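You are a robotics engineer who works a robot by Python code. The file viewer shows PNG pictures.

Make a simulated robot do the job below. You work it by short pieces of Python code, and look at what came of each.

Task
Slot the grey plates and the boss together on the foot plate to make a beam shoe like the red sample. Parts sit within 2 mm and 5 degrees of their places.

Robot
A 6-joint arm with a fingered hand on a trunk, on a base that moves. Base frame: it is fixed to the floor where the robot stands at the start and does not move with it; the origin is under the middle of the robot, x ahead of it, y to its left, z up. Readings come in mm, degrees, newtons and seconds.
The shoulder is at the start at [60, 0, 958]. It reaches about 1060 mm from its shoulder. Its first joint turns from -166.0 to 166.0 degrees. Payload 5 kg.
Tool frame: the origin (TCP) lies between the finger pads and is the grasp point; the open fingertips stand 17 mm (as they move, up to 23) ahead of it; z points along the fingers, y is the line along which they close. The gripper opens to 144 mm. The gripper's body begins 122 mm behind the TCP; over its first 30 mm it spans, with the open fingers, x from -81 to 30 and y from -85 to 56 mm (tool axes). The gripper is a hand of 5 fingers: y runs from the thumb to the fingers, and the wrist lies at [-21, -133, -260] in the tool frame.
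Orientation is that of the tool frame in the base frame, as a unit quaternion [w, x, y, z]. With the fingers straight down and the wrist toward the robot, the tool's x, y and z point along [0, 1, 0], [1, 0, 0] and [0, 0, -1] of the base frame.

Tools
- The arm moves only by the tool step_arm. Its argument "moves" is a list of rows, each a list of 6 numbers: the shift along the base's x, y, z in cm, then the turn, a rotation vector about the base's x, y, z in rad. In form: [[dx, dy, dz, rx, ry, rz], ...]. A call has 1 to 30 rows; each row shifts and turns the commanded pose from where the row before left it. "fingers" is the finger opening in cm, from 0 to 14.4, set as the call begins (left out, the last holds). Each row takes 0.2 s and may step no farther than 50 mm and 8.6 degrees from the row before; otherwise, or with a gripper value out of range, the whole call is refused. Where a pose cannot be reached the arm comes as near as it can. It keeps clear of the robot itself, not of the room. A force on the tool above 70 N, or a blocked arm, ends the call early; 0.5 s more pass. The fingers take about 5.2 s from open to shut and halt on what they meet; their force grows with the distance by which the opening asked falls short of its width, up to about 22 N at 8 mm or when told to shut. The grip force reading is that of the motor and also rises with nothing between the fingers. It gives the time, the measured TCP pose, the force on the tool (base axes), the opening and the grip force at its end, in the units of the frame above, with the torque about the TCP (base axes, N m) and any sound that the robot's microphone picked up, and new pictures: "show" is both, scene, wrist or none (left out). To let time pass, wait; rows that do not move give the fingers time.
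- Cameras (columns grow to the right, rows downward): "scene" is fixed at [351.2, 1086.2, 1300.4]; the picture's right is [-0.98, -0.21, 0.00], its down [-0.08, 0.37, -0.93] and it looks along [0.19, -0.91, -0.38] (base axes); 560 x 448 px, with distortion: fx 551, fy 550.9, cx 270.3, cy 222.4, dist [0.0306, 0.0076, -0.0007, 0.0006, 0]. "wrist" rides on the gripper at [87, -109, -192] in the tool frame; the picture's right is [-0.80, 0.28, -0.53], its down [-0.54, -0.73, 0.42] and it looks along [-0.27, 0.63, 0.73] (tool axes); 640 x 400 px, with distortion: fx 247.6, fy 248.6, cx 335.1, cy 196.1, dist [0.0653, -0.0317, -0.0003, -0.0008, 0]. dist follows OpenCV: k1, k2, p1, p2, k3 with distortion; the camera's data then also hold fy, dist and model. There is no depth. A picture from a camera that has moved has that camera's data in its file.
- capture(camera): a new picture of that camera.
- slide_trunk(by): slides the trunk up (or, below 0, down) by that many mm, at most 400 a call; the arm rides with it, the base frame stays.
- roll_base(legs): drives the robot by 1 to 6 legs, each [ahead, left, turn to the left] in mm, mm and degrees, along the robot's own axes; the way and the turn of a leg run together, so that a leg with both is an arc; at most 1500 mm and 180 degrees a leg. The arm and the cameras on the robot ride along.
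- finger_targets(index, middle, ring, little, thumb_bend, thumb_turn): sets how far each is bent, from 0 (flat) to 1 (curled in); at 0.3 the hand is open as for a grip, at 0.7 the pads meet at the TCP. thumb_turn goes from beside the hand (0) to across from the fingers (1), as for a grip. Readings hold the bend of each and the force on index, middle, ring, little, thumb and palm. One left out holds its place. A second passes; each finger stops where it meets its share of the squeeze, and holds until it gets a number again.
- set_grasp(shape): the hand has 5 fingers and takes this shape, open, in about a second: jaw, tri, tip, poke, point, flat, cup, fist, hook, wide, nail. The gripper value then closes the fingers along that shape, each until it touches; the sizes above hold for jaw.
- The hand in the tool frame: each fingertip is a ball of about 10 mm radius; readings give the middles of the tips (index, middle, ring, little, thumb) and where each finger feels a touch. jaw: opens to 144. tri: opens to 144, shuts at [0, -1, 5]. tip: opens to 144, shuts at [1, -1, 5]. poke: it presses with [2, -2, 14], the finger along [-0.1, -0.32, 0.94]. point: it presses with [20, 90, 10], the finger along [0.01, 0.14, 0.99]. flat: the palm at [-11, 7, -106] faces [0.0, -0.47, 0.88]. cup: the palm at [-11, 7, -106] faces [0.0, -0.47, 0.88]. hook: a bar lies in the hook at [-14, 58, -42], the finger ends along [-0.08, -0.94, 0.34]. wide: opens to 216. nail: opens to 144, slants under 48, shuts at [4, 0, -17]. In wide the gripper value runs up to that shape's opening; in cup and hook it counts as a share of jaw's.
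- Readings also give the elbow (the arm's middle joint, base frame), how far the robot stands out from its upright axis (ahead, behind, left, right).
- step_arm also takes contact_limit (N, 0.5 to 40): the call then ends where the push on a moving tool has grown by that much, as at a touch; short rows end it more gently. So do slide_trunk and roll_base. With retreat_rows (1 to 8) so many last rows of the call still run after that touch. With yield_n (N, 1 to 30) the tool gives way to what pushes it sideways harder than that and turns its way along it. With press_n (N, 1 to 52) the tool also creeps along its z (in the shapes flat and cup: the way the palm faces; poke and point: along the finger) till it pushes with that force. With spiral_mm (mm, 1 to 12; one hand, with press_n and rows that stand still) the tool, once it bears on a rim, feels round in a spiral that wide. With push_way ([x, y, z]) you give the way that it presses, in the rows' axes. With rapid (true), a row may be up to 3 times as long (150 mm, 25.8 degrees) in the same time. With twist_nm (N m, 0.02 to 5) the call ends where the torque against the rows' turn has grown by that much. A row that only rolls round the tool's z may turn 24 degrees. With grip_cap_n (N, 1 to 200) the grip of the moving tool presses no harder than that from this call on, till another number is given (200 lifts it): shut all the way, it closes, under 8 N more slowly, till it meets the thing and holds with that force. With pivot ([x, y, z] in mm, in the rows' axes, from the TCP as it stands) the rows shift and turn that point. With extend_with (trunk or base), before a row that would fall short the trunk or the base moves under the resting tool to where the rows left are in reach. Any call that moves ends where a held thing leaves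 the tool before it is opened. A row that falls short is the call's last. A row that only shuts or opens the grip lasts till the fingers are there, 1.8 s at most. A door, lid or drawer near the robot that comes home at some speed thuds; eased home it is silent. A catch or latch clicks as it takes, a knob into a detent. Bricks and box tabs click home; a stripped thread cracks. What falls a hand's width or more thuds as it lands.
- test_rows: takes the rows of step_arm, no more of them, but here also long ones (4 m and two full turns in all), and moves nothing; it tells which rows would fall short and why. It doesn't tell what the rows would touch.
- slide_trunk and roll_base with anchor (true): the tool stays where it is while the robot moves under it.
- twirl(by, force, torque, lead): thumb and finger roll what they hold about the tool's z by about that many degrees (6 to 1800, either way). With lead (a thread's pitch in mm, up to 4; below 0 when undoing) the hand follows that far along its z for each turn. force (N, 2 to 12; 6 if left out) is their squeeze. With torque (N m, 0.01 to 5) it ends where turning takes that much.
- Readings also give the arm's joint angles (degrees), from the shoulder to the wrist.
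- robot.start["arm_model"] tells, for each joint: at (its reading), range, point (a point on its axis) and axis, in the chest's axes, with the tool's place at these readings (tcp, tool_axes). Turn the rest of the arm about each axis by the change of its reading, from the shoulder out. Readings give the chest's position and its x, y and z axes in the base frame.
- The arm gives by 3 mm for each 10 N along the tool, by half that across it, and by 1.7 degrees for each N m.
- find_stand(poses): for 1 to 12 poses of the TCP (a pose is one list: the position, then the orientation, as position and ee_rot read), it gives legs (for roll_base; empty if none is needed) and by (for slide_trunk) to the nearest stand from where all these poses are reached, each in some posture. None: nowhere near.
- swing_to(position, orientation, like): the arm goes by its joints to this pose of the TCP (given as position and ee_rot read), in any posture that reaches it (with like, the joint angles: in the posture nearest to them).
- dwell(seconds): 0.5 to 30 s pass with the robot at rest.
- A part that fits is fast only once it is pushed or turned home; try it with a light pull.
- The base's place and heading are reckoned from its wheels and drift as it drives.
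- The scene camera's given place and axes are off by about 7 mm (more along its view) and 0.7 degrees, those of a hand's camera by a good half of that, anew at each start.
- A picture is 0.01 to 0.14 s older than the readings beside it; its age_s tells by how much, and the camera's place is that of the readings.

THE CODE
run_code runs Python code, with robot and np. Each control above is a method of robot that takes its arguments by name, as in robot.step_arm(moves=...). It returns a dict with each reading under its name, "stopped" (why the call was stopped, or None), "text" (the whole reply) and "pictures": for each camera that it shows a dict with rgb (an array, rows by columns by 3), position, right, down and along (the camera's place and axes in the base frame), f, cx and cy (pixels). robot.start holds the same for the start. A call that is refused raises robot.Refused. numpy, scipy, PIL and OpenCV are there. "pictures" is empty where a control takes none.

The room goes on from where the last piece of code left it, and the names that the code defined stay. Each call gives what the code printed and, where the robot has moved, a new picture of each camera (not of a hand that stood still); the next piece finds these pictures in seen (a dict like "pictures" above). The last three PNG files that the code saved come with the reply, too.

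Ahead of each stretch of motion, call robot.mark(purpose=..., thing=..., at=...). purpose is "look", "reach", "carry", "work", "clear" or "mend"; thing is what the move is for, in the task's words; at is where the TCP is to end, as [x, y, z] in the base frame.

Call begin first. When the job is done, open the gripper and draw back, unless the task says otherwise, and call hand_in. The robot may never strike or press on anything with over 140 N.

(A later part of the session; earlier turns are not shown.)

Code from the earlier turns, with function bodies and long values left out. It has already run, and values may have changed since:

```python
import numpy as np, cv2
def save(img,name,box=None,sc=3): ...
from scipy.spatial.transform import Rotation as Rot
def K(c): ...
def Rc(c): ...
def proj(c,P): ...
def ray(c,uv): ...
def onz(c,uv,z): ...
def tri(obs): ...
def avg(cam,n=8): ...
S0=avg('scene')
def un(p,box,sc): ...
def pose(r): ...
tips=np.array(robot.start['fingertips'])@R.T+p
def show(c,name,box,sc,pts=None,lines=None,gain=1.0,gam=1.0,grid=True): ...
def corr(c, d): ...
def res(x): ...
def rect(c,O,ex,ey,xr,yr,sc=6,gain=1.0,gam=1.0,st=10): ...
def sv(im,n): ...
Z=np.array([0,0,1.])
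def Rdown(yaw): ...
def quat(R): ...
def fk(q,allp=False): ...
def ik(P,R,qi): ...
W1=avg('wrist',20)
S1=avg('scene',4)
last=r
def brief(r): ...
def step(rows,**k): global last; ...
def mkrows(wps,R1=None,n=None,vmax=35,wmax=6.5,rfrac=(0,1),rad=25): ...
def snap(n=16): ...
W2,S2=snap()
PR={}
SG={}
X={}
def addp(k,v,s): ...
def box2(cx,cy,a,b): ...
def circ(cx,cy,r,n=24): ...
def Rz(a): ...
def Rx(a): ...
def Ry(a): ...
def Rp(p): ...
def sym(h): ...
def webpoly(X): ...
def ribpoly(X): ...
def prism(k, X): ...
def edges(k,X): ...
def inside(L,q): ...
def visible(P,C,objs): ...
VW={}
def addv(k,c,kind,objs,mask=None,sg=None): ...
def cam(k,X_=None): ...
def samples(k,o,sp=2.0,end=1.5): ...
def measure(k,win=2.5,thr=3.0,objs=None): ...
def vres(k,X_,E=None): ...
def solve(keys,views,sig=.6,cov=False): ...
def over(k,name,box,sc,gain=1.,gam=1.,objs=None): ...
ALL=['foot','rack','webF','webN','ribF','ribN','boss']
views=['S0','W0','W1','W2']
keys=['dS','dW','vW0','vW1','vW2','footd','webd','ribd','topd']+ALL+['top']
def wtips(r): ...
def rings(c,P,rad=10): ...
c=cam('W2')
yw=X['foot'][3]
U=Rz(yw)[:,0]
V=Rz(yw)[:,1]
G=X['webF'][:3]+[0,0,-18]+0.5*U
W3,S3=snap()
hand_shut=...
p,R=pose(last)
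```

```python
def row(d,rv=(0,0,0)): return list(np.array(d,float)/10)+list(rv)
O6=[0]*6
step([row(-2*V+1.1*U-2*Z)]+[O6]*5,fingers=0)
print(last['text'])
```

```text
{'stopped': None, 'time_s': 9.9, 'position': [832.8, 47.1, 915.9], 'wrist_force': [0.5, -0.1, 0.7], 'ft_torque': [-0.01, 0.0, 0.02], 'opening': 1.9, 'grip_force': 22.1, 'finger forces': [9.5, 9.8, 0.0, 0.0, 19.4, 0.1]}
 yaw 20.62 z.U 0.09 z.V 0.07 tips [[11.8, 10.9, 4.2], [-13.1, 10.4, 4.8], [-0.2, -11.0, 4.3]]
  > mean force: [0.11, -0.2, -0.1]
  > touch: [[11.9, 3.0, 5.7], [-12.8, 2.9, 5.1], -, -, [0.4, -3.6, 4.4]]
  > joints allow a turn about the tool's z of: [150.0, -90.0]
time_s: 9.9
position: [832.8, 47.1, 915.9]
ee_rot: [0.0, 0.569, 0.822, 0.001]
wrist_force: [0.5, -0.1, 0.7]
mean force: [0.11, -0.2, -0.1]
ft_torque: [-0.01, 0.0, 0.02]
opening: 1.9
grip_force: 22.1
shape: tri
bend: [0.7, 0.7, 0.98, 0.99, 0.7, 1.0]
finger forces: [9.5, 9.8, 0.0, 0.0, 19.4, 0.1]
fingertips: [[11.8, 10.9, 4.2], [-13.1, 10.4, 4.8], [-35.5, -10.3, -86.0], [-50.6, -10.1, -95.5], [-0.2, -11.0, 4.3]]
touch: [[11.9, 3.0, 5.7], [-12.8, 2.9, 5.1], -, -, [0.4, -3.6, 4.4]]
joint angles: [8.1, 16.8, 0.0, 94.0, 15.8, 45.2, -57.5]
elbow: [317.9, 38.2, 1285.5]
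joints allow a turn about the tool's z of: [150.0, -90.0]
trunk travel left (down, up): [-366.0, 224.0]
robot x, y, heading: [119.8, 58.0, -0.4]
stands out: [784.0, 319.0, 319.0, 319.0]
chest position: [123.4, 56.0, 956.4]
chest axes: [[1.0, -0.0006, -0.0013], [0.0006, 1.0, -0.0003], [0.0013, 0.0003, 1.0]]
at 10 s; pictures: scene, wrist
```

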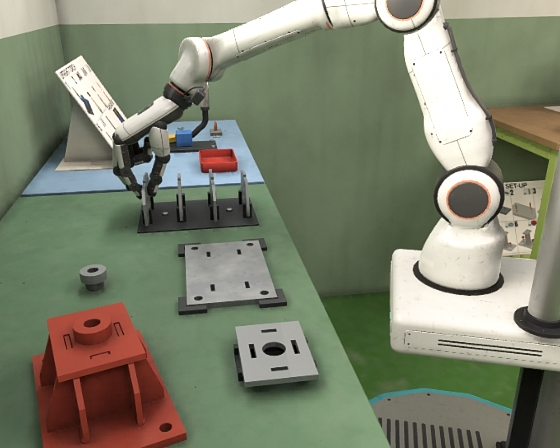

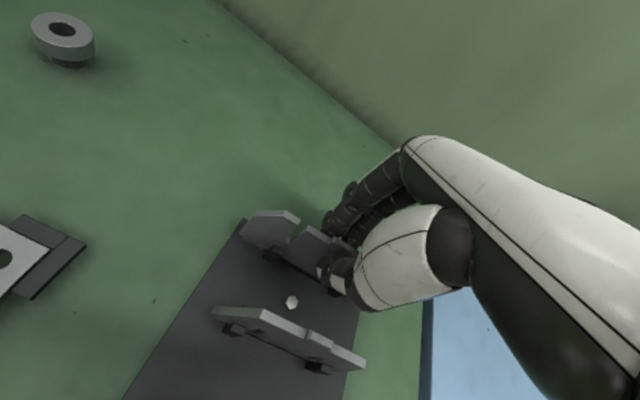

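```python
W4,S4=snap()
yw=X['foot'][3];U=Rz(yw)[:,0];V=Rz(yw)[:,1]
T=X['foot'][:3]+28*U
robot.mark(purpose='carry',thing='far long grey plate',at=[T[0],T[1],911])
p,R=pose(last)
step(mkrows([p+[0,0,45]],n=6))
```

```text
{'stopped': None, 'time_s': 11.6, 'position': [833.3, 49.0, 960.4], 'wrist_force': [0.5, 0.7, -4.7], 'ft_torque': [0.03, -0.01, 0.0], 'opening': 1.9, 'grip_force': 22.1, 'finger forces': [9.6, 9.3, 0.0, 0.0, 18.7, 0.1]}
 yaw 20.62 z.U 0.09 z.V 0.07 tips [[11.8, 10.9, 4.2], [-13.1, 10.4, 4.8], [-0.2, -11.0, 4.3]]
  > touch: [[12.0, 2.6, 6.1], [-13.1, 3.0, 4.5], -, -, [-0.4, -2.9, 4.8]]
  > joints allow a turn about the tool's z of: [140.0, -80.0]
at 12 s; pictures: scene, wrist
```

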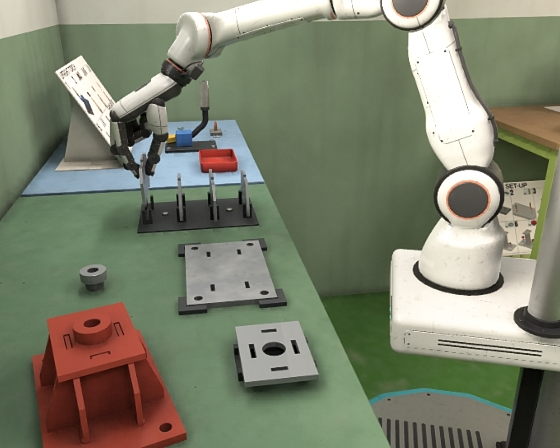

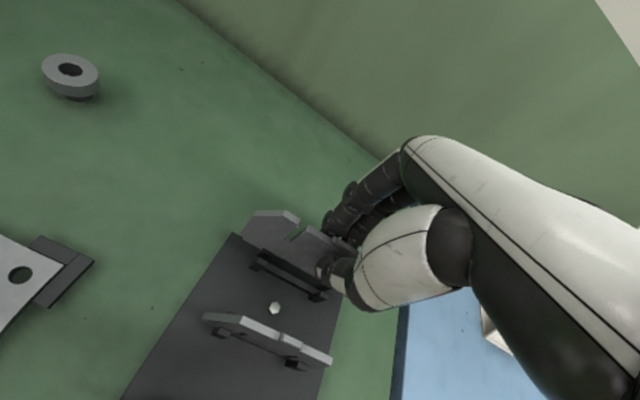

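```python
W5,S5=snap()
for w in (W1,W2,W3,W4,W5):
    p,R=pose(w['r']);print(R.T@(w['position']-p),(Rc(w)@R).ravel())
p,R=pose(last)
step(mkrows([p+[0,0,45]+40*V,np.r_[T[:2],985]-15*V+15*U,np.r_[T[:2],936]],Rdown(20.6),n=14,rad=45))
W6,S6=snap(24)
```

```text
[  86.4  -108.46 -191.91] [-0.8   0.28 -0.53 -0.54 -0.73  0.42 -0.27  0.62  0.73]
[  88.15 -110.81 -192.27] [-0.8   0.28 -0.54 -0.54 -0.73  0.42 -0.27  0.63  0.73]
[  86.09 -109.18 -190.12] [-0.8   0.28 -0.53 -0.54 -0.73  0.42 -0.27  0.63  0.73]
[  87.9  -109.23 -189.78] [-0.8   0.28 -0.53 -0.54 -0.73  0.42 -0.27  0.63  0.73]
[  86.23 -110.17 -192.38] [-0.8   0.28 -0.53 -0.54 -0.73  0.42 -0.27  0.63  0.73]
{'stopped': None, 'time_s': 15.3, 'position': [622.6, 274.1, 935.4], 'wrist_force': [-0.3, 0.0, -5.2], 'ft_torque': [-0.01, 0.0, -0.01], 'opening': 1.5, 'grip_force': 22.1, 'finger forces': [9.7, 9.5, 0.1, 0.0, 19.2, 0.0]}
 yaw 20.52 z.U -0.25 z.V -0.04 tips [[11.8, 10.9, 4.2], [-13.1, 10.4, 4.8], [-0.2, -11.0, 4.3]]
  > touch: [[11.9, 3.6, 5.2], [-13.0, 2.8, 5.5], -, -, [0.4, -2.6, 4.3]]
  > joints allow a turn about the tool's z of: [220.0, 0.0]
at 15 s; pictures: scene, wrist
```

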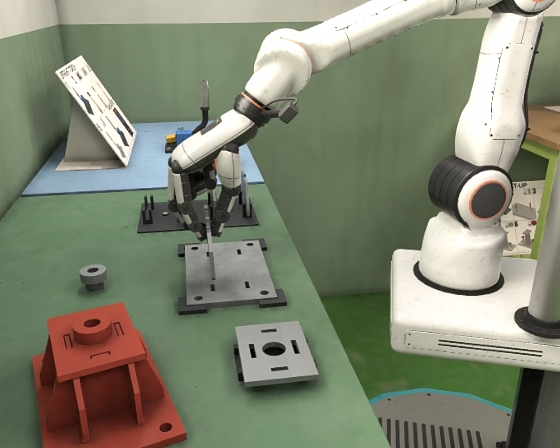

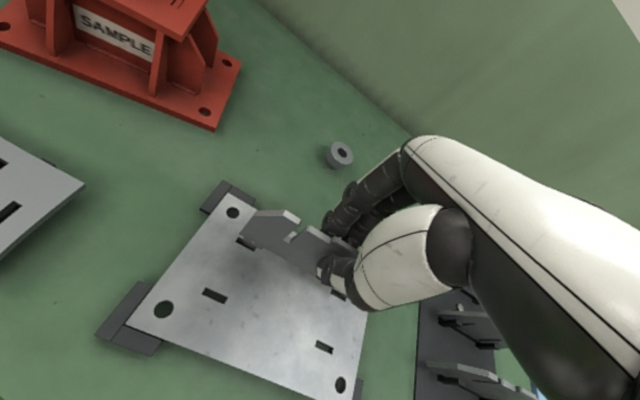

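```python
RCT=np.mean([Rc(w)@pose(w['r'])[1] for w in (W1,W2,W3,W4,W5,W6)],0);u_,_,vt=np.linalg.svd(RCT);RCT=u_@vt
PCT=np.array([87,-109.4,-191.6])
def tpose(w): R=Rc(w).T@RCT;return w['position']-R@PCT,R
def p6(P,R):
    e=Rot.from_matrix(R).as_euler('ZYX',degrees=True);return np.r_[P,e]
def carry(p,wa,wb):
    pa,Ra=tpose(wa);pb,Rb=tpose(wb);D=Rb@Ra.T;return p6(D@(p[:3]-pa)+pb,D@Rp(p))
hs=[(319,226),(320,210),(405,130),(640,130),(640,400),(535,400),(475,292),(400,312),(362,316),(340,298),(322,289),(312,275),(314,256),(328,250),(354,254),(354,246),(334,236),(328,238)]
addp('webH4',X['webF'],[5,5,5,3,3,3]);addp('webH5',carry(X['webF'],W4,W5),[5,5,5,3,3,3]);addp('webH6',carry(X['webF'],W4,W6),[5,5,5,3,3,3])
ST=['foot','rack','webN','ribF','ribN','boss','top']
for n_,w in((4,W4),(5,W5),(6,W6)): addv('W%d'%n_,w,'dW',ST+['webH%d'%n_],[hs])
def smask(s,w,rad=13):
    c=corr(s,X['dS']);p,R=tpose(w);return rings(c,np.array(s['r']['fingertips'])[[0,1,4]]@R.T+p,rad)
addv('S6',S6,'dS',['webH6'],smask(S6,W6));addv('S5',S5,'dS',['webH5'],smask(S5,W5))
new=['W4','W5','W6','S5','S6']
for win in(3,2):
    for k in new:measure(k,win)
    solve(['dW','vW4','vW5','vW6','webH4','webH5','webH6','top'],new+['W1','W2','W3','S0'])
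views+=new;keys+=['vW4','vW5','vW6','webH4','webH5','webH6']
for k in views:measure(k,1.5)
solve(keys,views,cov=True)
def rel(k,ref='foot'):
    f=X[ref];return np.r_[Rz(f[3]).T@(X[k][:3]-f[:3]),X[k][3]-f[3],X[k][4:]]
print(rel('webH6'))
for n_,w in((4,W4),(5,W5),(6,W6)): print(tpose(w)[0],carry(X['webH%d'%n_],w,W6))
over('W6','a.png',(190,180,380,370),6,1.4);over('S6','b.png',(175,190,255,305),10,1.2)
```

```text
dS [-2.53  0.33  0.78 -0.52  0.61  0.47] +- [1.43 1.16 1.43 0.05 0.07 0.06]
dW [ 0.44 -7.58 -0.65 -0.11  0.31  0.28] +- [0.44 0.54 0.91 0.07 0.06 0.07]
vW0 [ 0.95 -0.53 -0.13 -0.02 -0.12  0.07] +- [0.71 0.64 0.54 0.07 0.08 0.04]
vW1 [-0.19 -0.08  0.04  0.01 -0.04 -0.03] +- [0.26 0.26 0.24 0.04 0.04 0.03]
vW2 [0.26 0.08 0.4  0.02 0.05 0.03] +- [0.21 0.2  0.19 0.04 0.04 0.03]
footd [ 70.13 110.02  27.97  62.93   3.03  11.06  52.01  92.91   6.68] +- [0.08 0.12 0.06 0.15 0.06 0.13 0.08 0.12 0.04]
webd [79.45 61.04 44.56 41.67  3.44 14.82  6.84 70.66 35.27  3.  ] +- [0.16 0.23 0.33 0.13 0.07 0.24 0.18 0.32 0.4  0.02]
ribd [63.76 43.92 11.97  9.89] +- [0.28 0.15 1.02 0.14]
topd [44.91 59.79  3.25 15.38 10.35 15.22] +- [0.13 0.19 0.14 0.48 0.24 0.19]
foot [595.51 268.74 860.88  20.26] +- [0.61 0.51 0.87 0.07]
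rack [733.19  10.79 853.08  20.27 125.34  85.34] +- [0.61 0.49 0.88 0.08 0.17 0.14]
webF [830.98  47.95 934.7   20.02  -0.13  -0.  ] +- [0.64 0.47 0.91 0.14 0.18 0.18]
webN [700.22  -0.79 935.05  20.2    0.08   0.  ] +- [0.61 0.53 0.9  0.12 0.16 0.2 ]
ribF [765.97  23.3  934.53  20.21   0.14   0.06] +- [0.59 0.48 0.89 0.08 0.1  0.16]
ribN [634.61 -25.41 935.74  20.24  -0.1    0.06] +- [0.61 0.59 0.99 0.16 0.19 0.25]
boss [797.3  354.09 881.97  20.89   8.74] +- [0.67 0.49 0.86 0.06 0.07]
top [467.65 499.54 874.02  20.15] +- [0.76 0.72 0.92 0.16]
vW3 [-0.05 -0.78 -0.23  0.06 -0.01  0.  ] +- [0.19 0.18 0.18 0.04 0.04 0.03]
vW4 [ 0.32  0.18 -0.61 -0.01  0.    0.01] +- [0.19 0.18 0.18 0.04 0.04 0.03]
vW5 [-0.08  0.36  0.42 -0.04  0.06  0.01] +- [0.2  0.19 0.18 0.04 0.04 0.03]
vW6 [-0.28  0.22 -0.02 -0.04 -0.04 -0.02] +- [0.26 0.27 0.25 0.04 0.05 0.03]
webH4 [831.25  48.58 936.93  20.04   0.67  -0.18] +- [1.1  0.5  1.7  0.25 0.29 0.4 ]
webH5 [832.14  48.55 982.28  19.03   1.29  -1.19] +- [0.68 0.48 0.99 0.19 0.2  0.31]
webH6 [622.89 276.06 957.06  19.81   1.83  -0.36] +- [0.63 0.52 0.91 0.15 0.19 0.26]
S0 {'foot': (254, 0.11), 'rack': (124, 0.24), 'webF': (84, 0.22), 'webN': (83, 0.3), 'ribF': (91, 0.24), 'ribN': (81, 0.3), 'boss': (64, 0.12), 'top': (216, 0.09)}
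W0 {'foot': (358, 0.12), 'rack': (128, 0.14), 'webF': (118, 0.21), 'webN': (144, 0.18), 'ribF': (110, 0.19), 'ribN': (115, 0.1), 'boss': (64, 0.18)}
W1 {'foot': (273, 0.1), 'rack': (162, 0.15), 'webF': (133, 0.19), 'webN': (152, 0.14), 'ribF': (108, 0.11), 'ribN': (124, 0.14), 'boss': (64, 0.16)}
W2 {'foot': (63, 0.11), 'rack': (141, 0.1), 'webF': (159, 0.15), 'webN': (14, 0.11), 'ribF': (202, 0.12), 'boss': (64, 0.13)}
S2 {}
W3 {'foot': (89, 0.07), 'rack': (79, 0.08), 'webF': (150, 0.18), 'ribF': (267, 0.16), 'boss': (64, 0.21)}
W4 {'foot': (73, 0.06), 'rack': (70, 0.1), 'ribF': (263, 0.14), 'boss': (64, 0.23), 'webH4': (181, 0.17)}
W5 {'foot': (96, 0.1), 'rack': (172, 0.1), 'ribF': (233, 0.11), 'boss': (64, 0.14), 'webH5': (198, 0.12)}
W6 {'foot': (372, 0.09), 'rack': (57, 0.57), 'webN': (144, 0.16), 'ribF': (120, 0.19), 'boss': (64, 0.22), 'top': (52, 0.11), 'webH6': (188, 0.17)}
S5 {'webH5': (61, 0.2)}
S6 {'webH6': (109, 0.2)}
[28.23 -2.61 96.18 -0.45  1.83 -0.36]
[832.8   48.06 914.18] [621.61 275.62 959.34  19.87   0.95  -0.14]
[832.9   48.05 961.21] [622.38 275.59 957.65  18.85   1.54  -1.16]
[623.04 275.07 936.58] [622.89 276.06 957.06  19.81   1.83  -0.36]
at 15 s; pictures: a.png, b.png
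```

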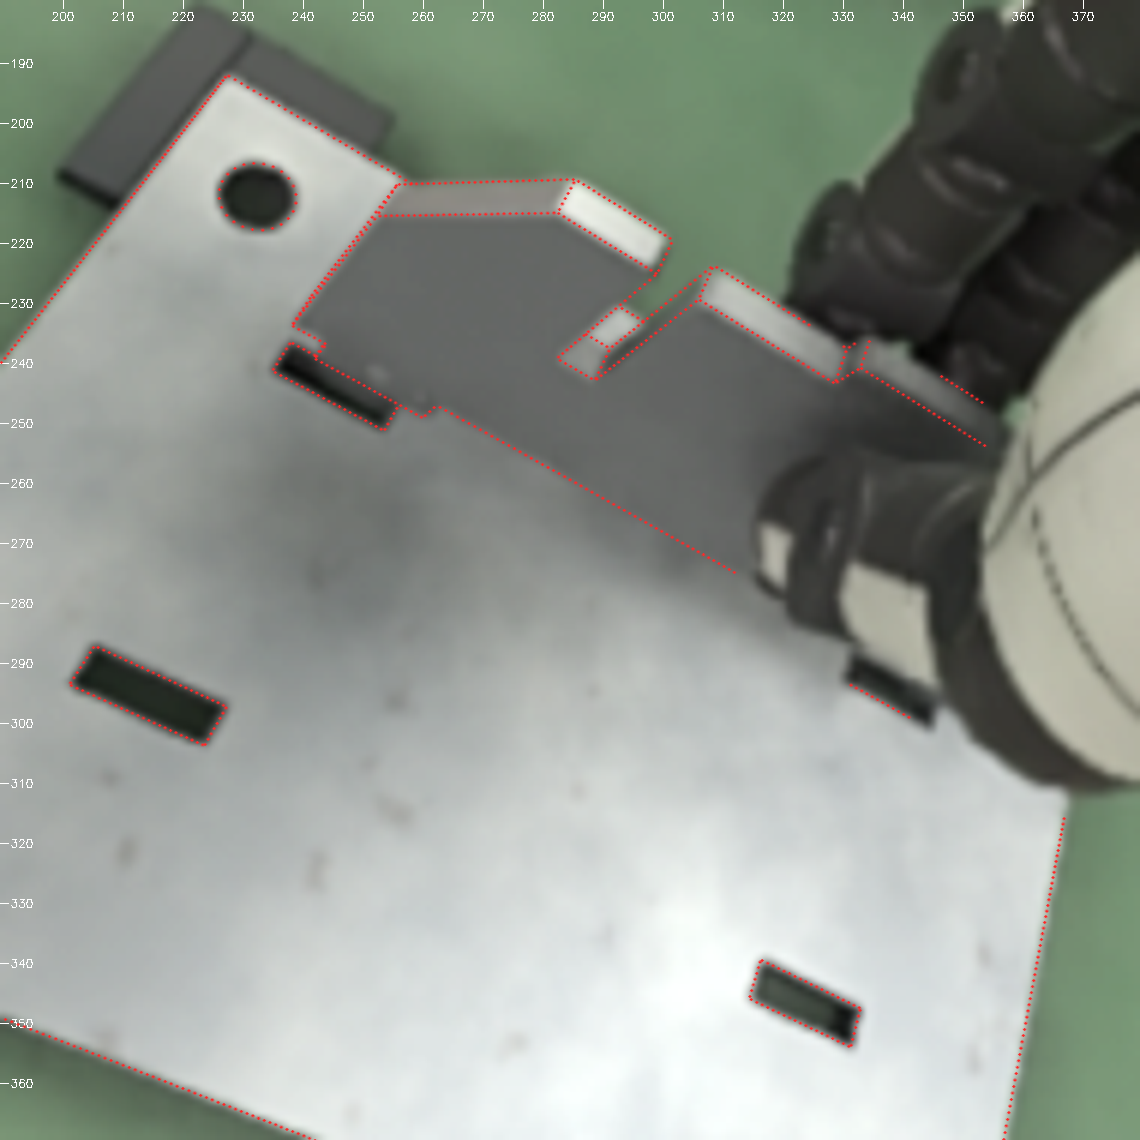

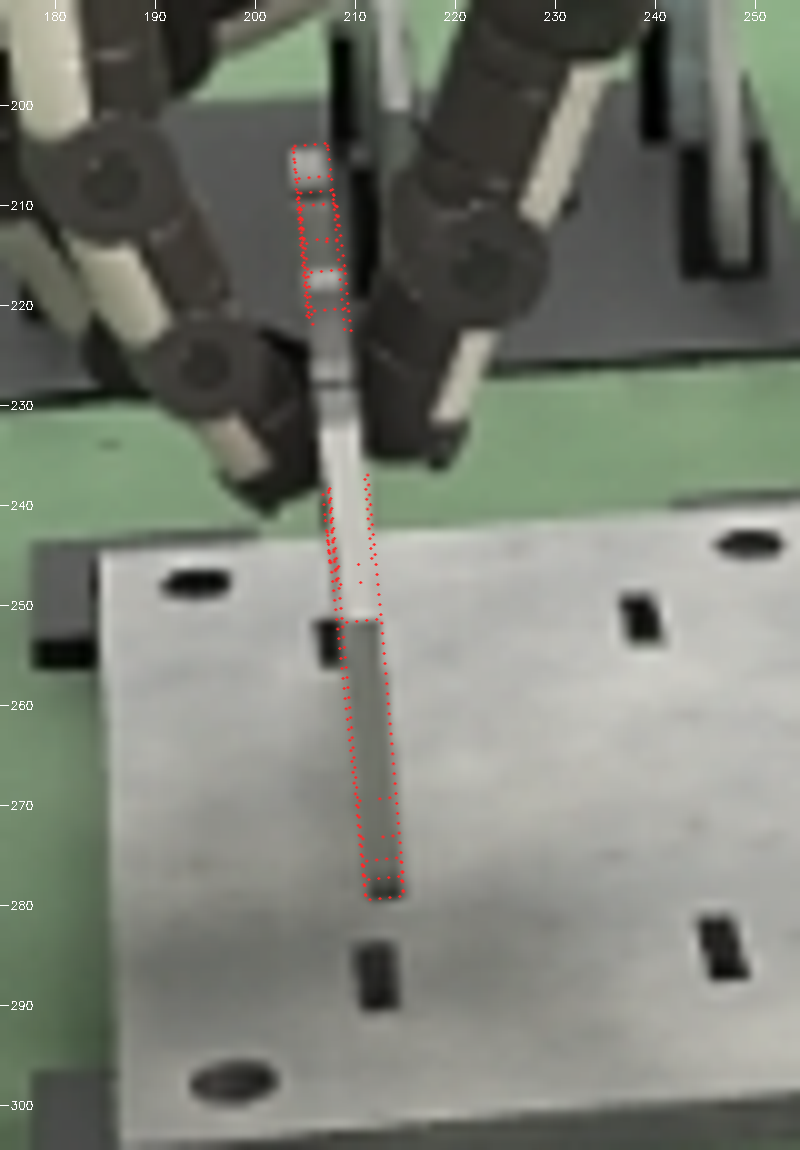

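```python
addp('tabd',[10.5,7],[.5,1])
def webpoly(X):
    L,Lt,hs,n,nw,tw,th_,H,nd,t=X['webd'];s=X['footd'][3];a,d=X['tabd']
    return sym([(s-a,-H),(s-a,-H-d),(s+a,-H-d),(s+a,-H),(L,-H),(L,-70+hs),(Lt,0),(n+nw,0),(n+nw,-nd),(n-nw,-nd),(n-nw,0),(tw,0),(tw,th_)])
for k in views:
    if k[0]=='W' and k!='W0':SG['v'+k]=np.array([.8,.8,.8,.12,.12,.12])
def addv(k,c,kind,objs,mask=None,sg=None):
    VW[k]=dict(c=c,kind=kind,objs=objs,mask=mask or [],obs={})
    if kind=='dW': addp('v'+k,np.zeros(6),sg if sg is not None else [.8,.8,.8,.12,.12,.12])
def incam(o,k,X_):
    c=cam(k,X_);R=Rc(c);return R@(X_[o][:3]-c['position']),R@Rp(X_[o])
def tie(o1,k1,o2,k2,s=.15):
    def f(X_):
        a,A=incam(o1,k1,X_);b,B=incam(o2,k2,X_);return np.r_[a-b,np.degrees(Rot.from_matrix(A@B.T).as_rotvec())]/s
    return f
def solve(keys,views,sig=.6,cov=False,extra=(),nfev=15):
    keys=list(dict.fromkeys(keys))
    def unp(x):
        X_=dict(X);i=0
        for k in keys:X_[k]=x[i:i+len(X[k])];i+=len(X[k])
        return X_
    def f(x):
        X_=unp(x);E={};r=np.concatenate([np.zeros(0)]+[a for k in views for a in vres(k,X_,E).values()])
        r=np.sign(r)*.35*np.sqrt(np.log1p((r/.35)**2))/sig
        ex=[((proj(cam(k,X_),fn(X_))-uv)/sg).ravel() for k in views for fn,uv,sg in VW[k].get('pts',[])]+[e(X_) for e in extra]
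        return np.concatenate([r]+ex+[(X_[k]-PR[k])/SG[k] for k in keys])
    x=np.concatenate([X[k] for k in keys]);r=f(x)
    for it in range(nfev):
        if it%4==0: Jm=np.array([(f(x+1e-4*e)-r)/1e-4 for e in np.eye(len(x))]).T;Hi=np.linalg.inv(Jm.T@Jm)
        d=-Hi@(Jm.T@r)
        for a in(1,.5,.25,.1):
            r2=f(x+a*d)
            if r2@r2<r@r:x=x+a*d;r=r2;break
    X.update({k:v.copy() for k,v in unp(x).items()});sd=unp(np.sqrt(np.diag(Hi)))
    if cov:
        for k in keys:
            if cov is True or k in cov:print(k,X[k],'+-',sd[k])
        print('cost',r@r)
def gauss_solve(keys,views,iters=4,sig=.6,cov=False,extra=()):
    # IRLS on a linearised model
    keys=list(dict.fromkeys(keys))
    def unp(x):
        X_=dict(X);i=0
        for k in keys:X_[k]=x[i:i+len(X[k])];i+=len(X[k])
        return X_
    def f(x):
        X_=unp(x);E={};r=np.concatenate([np.zeros(0)]+[a for k in views for a in vres(k,X_,E).values()])
        ex=[((proj(cam(k,X_),fn(X_))-uv)/sg).ravel() for k in views for fn,uv,sg in VW[k].get('pts',[])]+[e(X_) for e in extra]
        return np.concatenate([r/sig]+ex+[(X_[k]-PR[k])/SG[k] for k in keys]),len(r)
    x=np.concatenate([X[k] for k in keys]);r,n=f(x)
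    Jm=np.array([(f(x+1e-4*e)[0]-r)/1e-4 for e in np.eye(len(x))]).T;d=np.zeros(len(x))
    for it in range(25):
        w=np.ones(len(r));cc=max(.35,1.5*.7**it);w[:n]=1/(1+((r+Jm@d)[:n]*sig/cc)**2);Hi=np.linalg.inv(Jm.T@(Jm*w[:,None]));d=-Hi@(Jm.T@(w*r))
    X.update({k:v.copy() for k,v in unp(x+d).items()});sd=unp(np.sqrt(np.diag(Hi)))
    if cov:
        for k in keys:
            if cov is True or k in cov:print(k,X[k],'+-',sd[k])
solve=gauss_solve
keys.append('tabd');EX=[tie('webH5','W5','webH6','W6'),tie('webH4','W4','webH6','W6',.6)]
VW['S6']['mask']=[];VW['S5']['mask']=[]
for it in range(4):
    for k in views:measure(k,2 if it<2 else 1.5)
    solve(keys,views,cov=(it==3),extra=EX);print(rel('webH6'))
for k in views:print(k,{o:(len(a),round(float(np.median(abs(a))),2)) for o,a in vres(k,X).items()})
over('W6','a.png',(190,180,380,370),6,1.4);over('S6','b.png',(175,190,255,305),10,1.2)
```

```text
[28.19 -2.55 95.79 -0.63  1.96 -0.48]
[28.34 -2.76 95.52 -0.56  2.04 -0.37]
[28.38 -3.02 95.44 -0.53  2.02 -0.23]
dS [-1.    2.34  1.77 -0.41  0.52  0.53] +- [2.38 1.24 2.22 0.05 0.11 0.07]
dW [ 0.91 -7.15  0.01 -0.05  0.19  0.3 ] +- [0.59 0.7  1.04 0.1  0.09 0.11]
vW0 [ 0.43 -0.25 -0.1  -0.01 -0.02  0.08] +- [0.86 0.76 0.73 0.07 0.08 0.06]
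vW1 [-0.42 -0.14  0.08  0.    0.02 -0.06] +- [0.56 0.54 0.51 0.07 0.07 0.05]
vW2 [0.51 0.02 0.62 0.   0.01 0.04] +- [0.42 0.41 0.38 0.06 0.07 0.05]
footd [ 70.14 109.98  27.97  62.88   3.04  11.05  52.01  92.86   6.67] +- [0.14 0.21 0.08 0.17 0.06 0.12 0.12 0.18 0.04]
webd [79.49 61.17 44.76 41.71  3.44 14.72  6.67 70.51 34.99  3.  ] +- [0.2  0.23 0.3  0.14 0.07 0.23 0.16 0.31 0.36 0.02]
ribd [64.09 43.94 11.12  9.89] +- [0.28 0.16 0.95 0.13]
topd [44.84 59.86  3.23 15.42 10.23 15.23] +- [0.14 0.21 0.13 0.52 0.24 0.19]
foot [595.56 268.61 860.56  20.3 ] +- [0.77 0.73 0.94 0.12]
rack [734.01  10.59 851.08  20.34 125.54  85.67] +- [0.65 0.56 0.95 0.12 0.26 0.2 ]
webF [831.37  47.95 934.05  20.11  -0.01   0.05] +- [0.67 0.48 0.94 0.17 0.17 0.17]
webN [700.64  -0.9  934.13  20.29   0.13   0.02] +- [0.66 0.6  0.93 0.15 0.15 0.2 ]
ribF [766.43  23.16 933.74  20.28   0.19   0.17] +- [0.62 0.51 0.92 0.13 0.1  0.16]
ribN [634.99 -25.55 934.8   20.26  -0.05   0.09] +- [0.69 0.71 1.   0.18 0.19 0.25]
boss [797.2  354.06 881.94  20.89   8.73] +- [0.85 0.67 0.93 0.06 0.06]
top [467.52 499.61 873.66  20.19] +- [1.18 1.16 0.98 0.18]
vW3 [-0.2  -1.04 -0.27  0.03  0.   -0.01] +- [0.39 0.38 0.38 0.06 0.06 0.05]
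vW4 [ 0.3   0.08 -0.59 -0.01 -0.01  0.01] +- [0.39 0.38 0.39 0.06 0.07 0.05]
vW5 [-0.15  0.3   0.5  -0.04  0.06 -0.  ] +- [0.41 0.4  0.37 0.06 0.06 0.05]
vW6 [-0.08  0.64 -0.33  0.02 -0.06  0.01] +- [0.58 0.6  0.5  0.07 0.07 0.06]
webH4 [832.94  48.67 934.27  20.22   1.14   0.06] +- [0.72 0.5  1.02 0.23 0.21 0.26]
webH5 [833.77  48.41 980.31  19.83   1.74  -0.41] +- [0.66 0.49 0.91 0.17 0.17 0.21]
webH6 [623.24 275.64 956.03  19.78   2.03  -0.23] +- [0.77 0.71 0.91 0.15 0.16 0.19]
tabd [10.7   6.06] +- [0.35 0.36]
[28.4  -3.02 95.48 -0.52  2.03 -0.23]
S0 {'foot': (257, 0.1), 'rack': (124, 0.21), 'webF': (85, 0.25), 'webN': (82, 0.31), 'ribF': (90, 0.21), 'ribN': (80, 0.26), 'boss': (64, 0.1), 'top': (211, 0.1)}
W0 {'foot': (359, 0.1), 'rack': (129, 0.11), 'webF': (118, 0.2), 'webN': (143, 0.2), 'ribF': (111, 0.2), 'ribN': (115, 0.12), 'boss': (64, 0.19)}
W1 {'foot': (275, 0.1), 'rack': (163, 0.2), 'webF': (132, 0.2), 'webN': (150, 0.11), 'ribF': (108, 0.1), 'ribN': (124, 0.17), 'boss': (64, 0.19)}
W2 {'foot': (63, 0.09), 'rack': (141, 0.1), 'webF': (162, 0.16), 'webN': (16, 0.13), 'ribF': (204, 0.11), 'boss': (64, 0.11)}
S2 {}
W3 {'foot': (88, 0.1), 'rack': (85, 0.1), 'webF': (152, 0.2), 'ribF': (267, 0.19), 'boss': (64, 0.19)}
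W4 {'foot': (73, 0.09), 'rack': (77, 0.1), 'ribF': (268, 0.13), 'boss': (64, 0.2), 'webH4': (183, 0.19)}
W5 {'foot': (97, 0.1), 'rack': (172, 0.1), 'ribF': (233, 0.11), 'boss': (64, 0.14), 'webH5': (197, 0.17)}
W6 {'foot': (373, 0.1), 'rack': (56, 0.11), 'webN': (147, 0.19), 'ribF': (118, 0.2), 'boss': (64, 0.21), 'top': (52, 0.1), 'webH6': (190, 0.19)}
S5 {'webH5': (85, 0.21)}
S6 {'webH6': (142, 0.19)}
at 15 s; pictures: a.png, b.png
```

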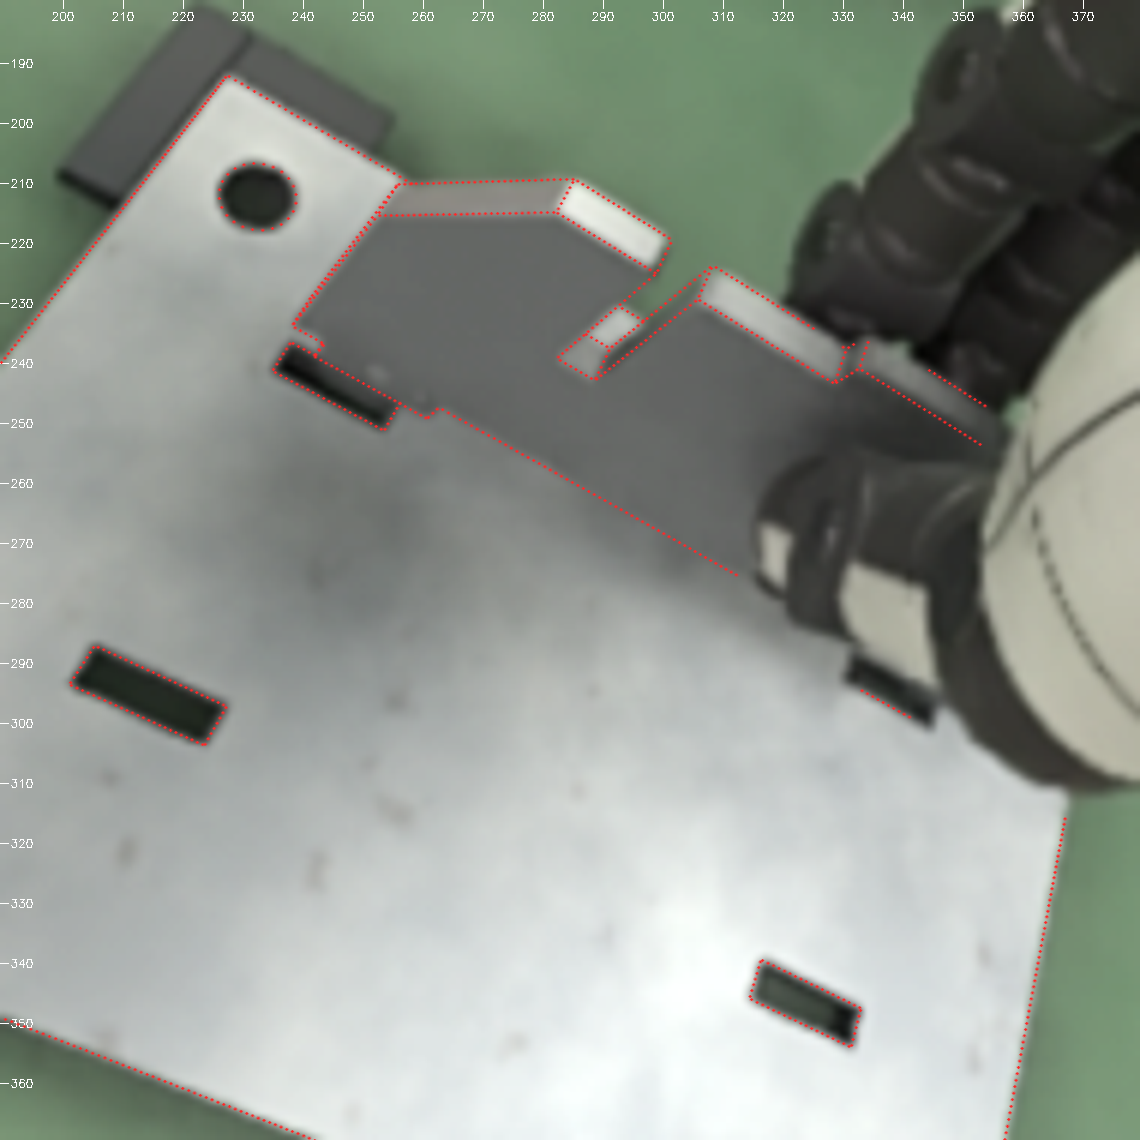

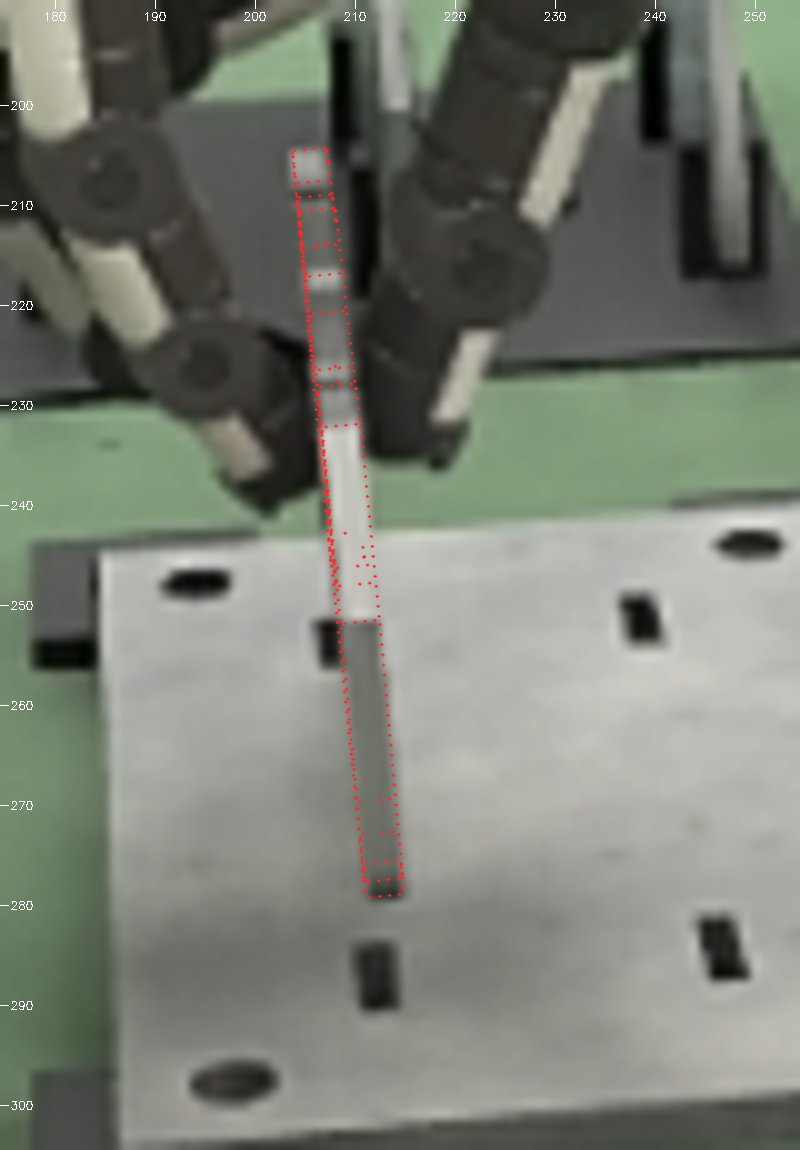

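```python
yw=X['foot'][3];U=Rz(yw)[:,0];V=Rz(yw)[:,1]
def tcp(k):
    c=corr(VW[k]['c'],X['v'+k]);return tpose(c)
def delta(o,k,tgt):
    f=X['foot'];Pt=f[:3]+Rz(f[3])@np.array(tgt[:3],float);Rt=Rp(np.r_[0,0,0,f[3]+tgt[3],tgt[4],tgt[5]])
    D=Rt@Rp(X[o]).T;p=tcp(k)[0];return Pt+D@(p-X[o][:3])-p,Rot.from_matrix(D).as_rotvec()
def split(d,rv,n):
    t=np.linspace(0,1,n+1);u=np.diff(3*t*t-2*t**3);return [row(np.array(d)*a,np.array(rv)*a) for a in u]
d,rv=delta('webH6','W6',[28,0,80,0,0,0]);print(d,np.degrees(rv))
step(split(d,rv,4))
NV=6
def look(held,prev,static,mask,sstat=(),smasks=None,n=16,tied=None,wins=(3,2,1.5,1.5),free=(),init=None):
    global NV
    w,s=snap(n);pw='W%d'%NV;NV+=1;kw='W%d'%NV;ks='S%d'%NV;o=held+str(NV)
    addp(o,carry(X[prev],VW[pw]['c'],w) if init is None else init,[5,5,5,3,3,3])
    addv(kw,w,'dW',list(static)+[o],mask);addv(ks,s,'dS',list(sstat)+[o],smasks);VW[ks]['occ']=list(static)
    refit(o,NV,wins,[tie(prev,pw,o,kw,tied)] if tied else [],free);return o
def refit(o,n,wins=(2,1.5,1.5),ex=(),free=()):
    kw='W%d'%n;ks='S%d'%n
    for i,win in enumerate(wins):
        measure(kw,win);measure(ks,win);solve(['v'+kw,o]+list(free),[kw,ks],extra=ex,cov=(i==len(wins)-1))
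    print(o,'rel',rel(o))
    for k in(kw,ks):print(k,{o_:(len(a),round(float(np.median(abs(a))),2)) for o_,a in vres(k,X).items()})
o=look('webH','webH6',ST,[hs],tied=.3)
over('W7','a.png',(190,180,380,370),6,1.4);over('S7','b.png',(175,190,255,305),10,1.2)
```

```text
[ -0.79   2.99 -15.5 ] [ 0.91 -1.83  0.52]
{'stopped': None, 'time_s': 16.4, 'position': [621.0, 278.1, 921.5], 'wrist_force': [0.1, 0.5, -4.4], 'ft_torque': [-0.03, 0.01, -0.02], 'opening': 1.5, 'grip_force': 22.3, 'finger forces': [9.6, 9.6, 0.1, 0.0, 19.0, 0.1]}
 yaw 20.94 z.U 1.88 z.V -0.08 tips [[11.8, 10.9, 4.2], [-13.1, 10.4, 4.8], [-0.2, -11.0, 4.3]]
  > touch: [[11.8, 3.7, 4.8], [-12.5, 2.7, 4.7], -, -, [0.0, -3.0, 3.3]]
  > joints allow a turn about the tool's z of: [0.0, 0.0]
vW7 [ 0.17 -0.81  0.72  0.03 -0.03 -0.  ] +- [0.22 0.19 0.1  0.04 0.04 0.02]
webH7 [621.73 277.74 941.05  20.21   0.12  -0.19] +- [0.12 0.12 0.19 0.11 0.12 0.15]
webH7 rel [27.71 -0.51 80.49 -0.09  0.12 -0.19]
W7 {'foot': (360, 0.1), 'rack': (57, 0.1), 'webN': (123, 0.15), 'ribF': (104, 0.17), 'boss': (64, 0.2), 'top': (45, 0.1), 'webH7': (198, 0.11)}
S7 {'webH7': (146, 0.3)}
at 16 s; pictures: scene, wrist, a.png, b.png
```

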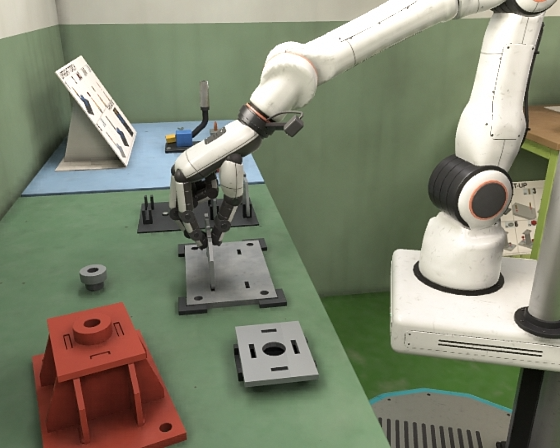

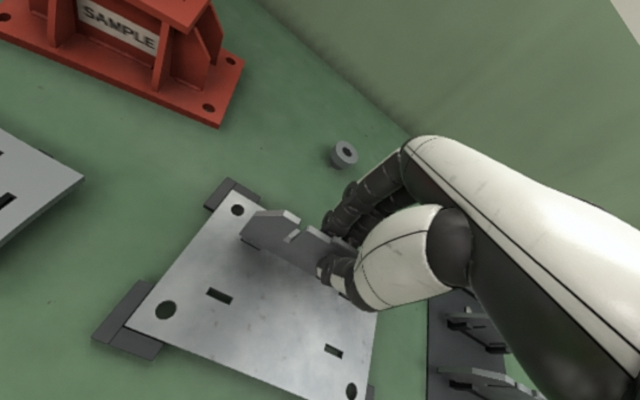

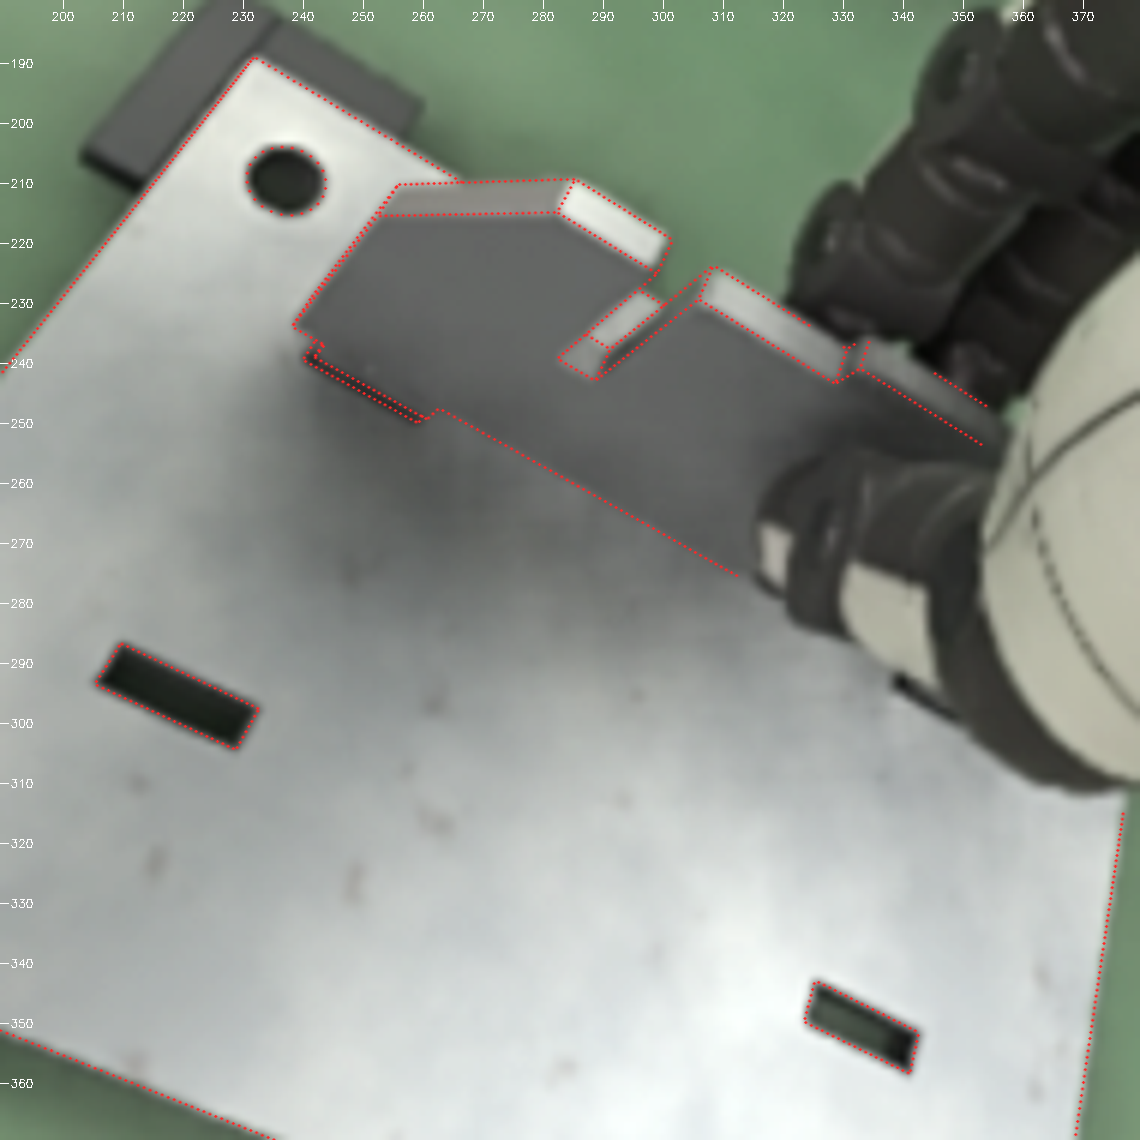

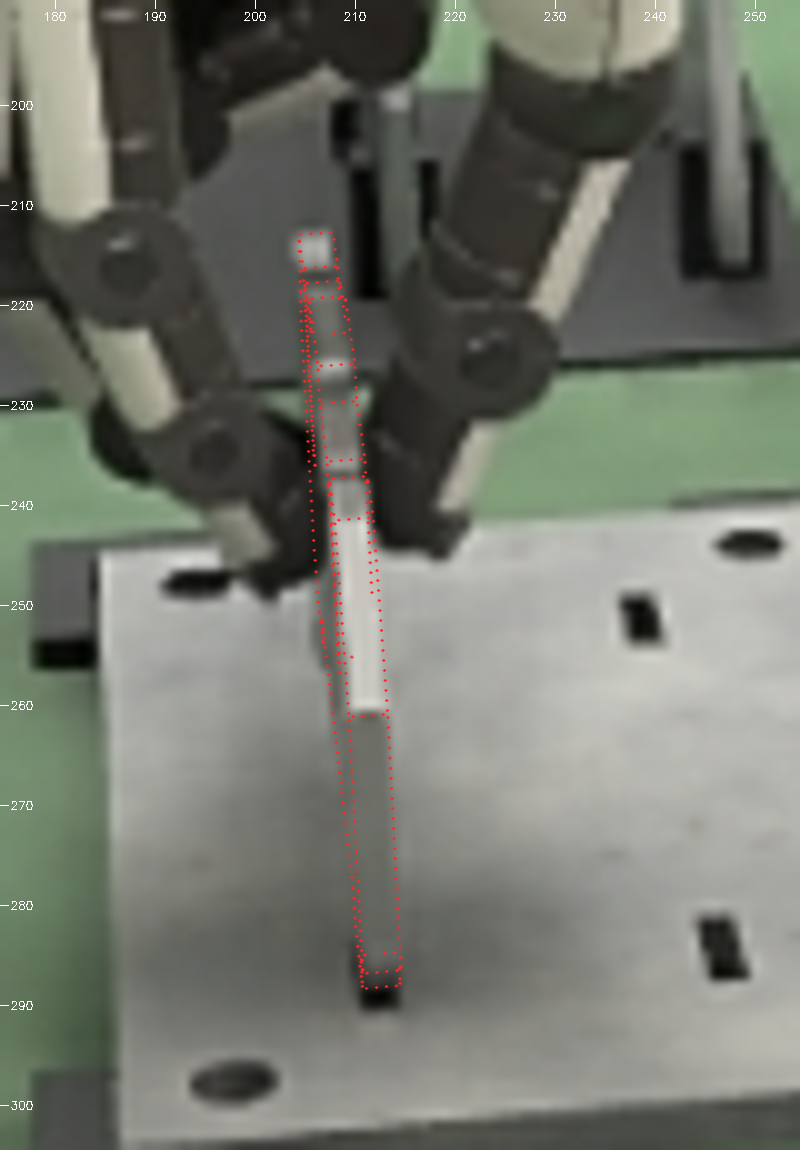

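```python
for s in (S1,S2,S5,S6,VW['S7']['c']):
    a=cv2.cvtColor(S0['rgb'],cv2.COLOR_RGB2GRAY)[295:440,20:330].astype(np.float32);b_=cv2.cvtColor(s['rgb'],cv2.COLOR_RGB2GRAY)[295:440,20:330].astype(np.float32)
    print(cv2.findTransformECC(a,b_,np.eye(2,3,dtype=np.float32),cv2.MOTION_TRANSLATION)[1][:,2])
refit('webH7',7,(1.5,1.5,1.2))
views+=['W7','S7'];keys+=['vW7','webH7'];EX.append(tie('webH6','W6','webH7','W7'))
for it in range(2):
    for k in views:measure(k,1.5)
    solve(keys,views,extra=EX);print(rel('webH6'),rel('webH7'))
over('S7','b.png',(190,205,235,300),14,1.2)
```

```text
[0. 0.]
[-0.   -0.02]
[-0. -0.]
[-0.03 -0.02]
[-0.02 -0.02]
vW7 [ 0.18 -0.81  0.72  0.03 -0.03 -0.  ] +- [0.22 0.19 0.11 0.04 0.04 0.02]
webH7 [621.71 277.73 941.11  20.2    0.14  -0.2 ] +- [0.16 0.14 0.25 0.12 0.14 0.2 ]
webH7 rel [27.69 -0.52 80.55 -0.1   0.14 -0.2 ]
W7 {'foot': (360, 0.1), 'rack': (57, 0.1), 'webN': (121, 0.15), 'ribF': (100, 0.16), 'boss': (64, 0.2), 'top': (45, 0.1), 'webH7': (197, 0.12)}
S7 {'webH7': (144, 0.28)}
[28.43 -3.06 95.46 -0.54  2.12 -0.21] [27.72 -0.53 80.46 -0.11  0.13 -0.18]
[28.44 -3.04 95.47 -0.54  2.12 -0.23] [27.73 -0.51 80.49 -0.1   0.15 -0.2 ]
at 16 s; pictures: b.png
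```

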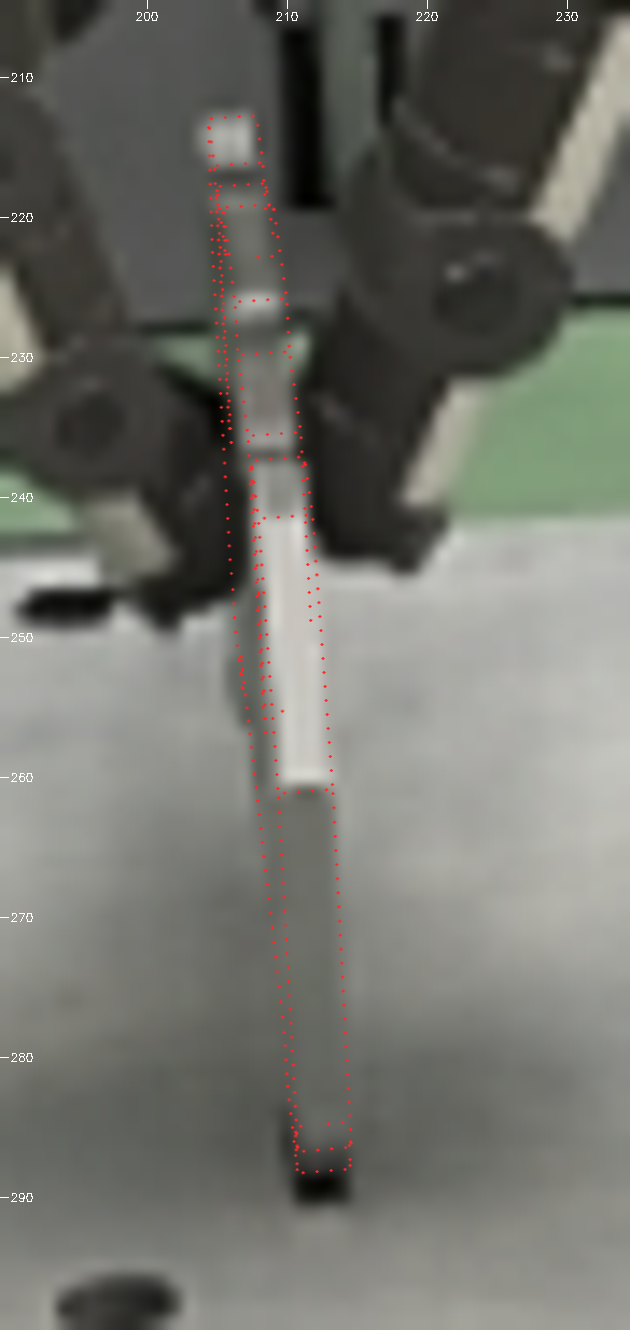

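```python
step([row(.2*U+.6*V-2*Z)]+[row(-1.5*Z)]*7,contact_limit=6)
o=look('webH','webH7',ST,[hs],tied=.6)
over('W8','a.png',(190,180,380,370),6,1.4);over('S8','b.png',(175,190,255,305),10,1.2)
```

```text
{'stopped': None, 'time_s': 18.4, 'position': [620.5, 278.3, 910.2], 'wrist_force': [0.6, 1.4, 0.3], 'ft_torque': [0.02, -0.04, 0.03], 'opening': 1.7, 'grip_force': 22.5, 'finger forces': [10.2, 10.2, 0.0, 0.0, 19.8, 0.0]}
 yaw 20.93 z.U 2.00 z.V 0.15 tips [[11.8, 10.9, 4.2], [-13.1, 10.4, 4.8], [-0.2, -11.0, 4.3]]
  > touch: [[12.3, 3.4, 5.1], [-12.7, 3.5, 4.9], -, -, [0.2, -2.8, 3.5]]
  > joints allow a turn about the tool's z of: [0.0, 0.0]
vW8 [ 0.71 -0.85 -0.08  0.06 -0.21  0.  ] +- [0.21 0.18 0.1  0.04 0.04 0.02]
webH8 [621.01 278.43 930.93  20.37  -0.06  -0.17] +- [0.14 0.14 0.24 0.11 0.19 0.19]
webH8 rel [27.58  0.52 70.43  0.01 -0.06 -0.17]
W8 {'foot': (353, 0.1), 'rack': (56, 0.2), 'webN': (115, 0.1), 'ribF': (82, 0.26), 'boss': (64, 0.2), 'top': (41, 0.1), 'webH8': (165, 0.2)}
S8 {'webH8': (136, 0.21)}
at 18 s; pictures: scene, wrist, a.png, b.png
```

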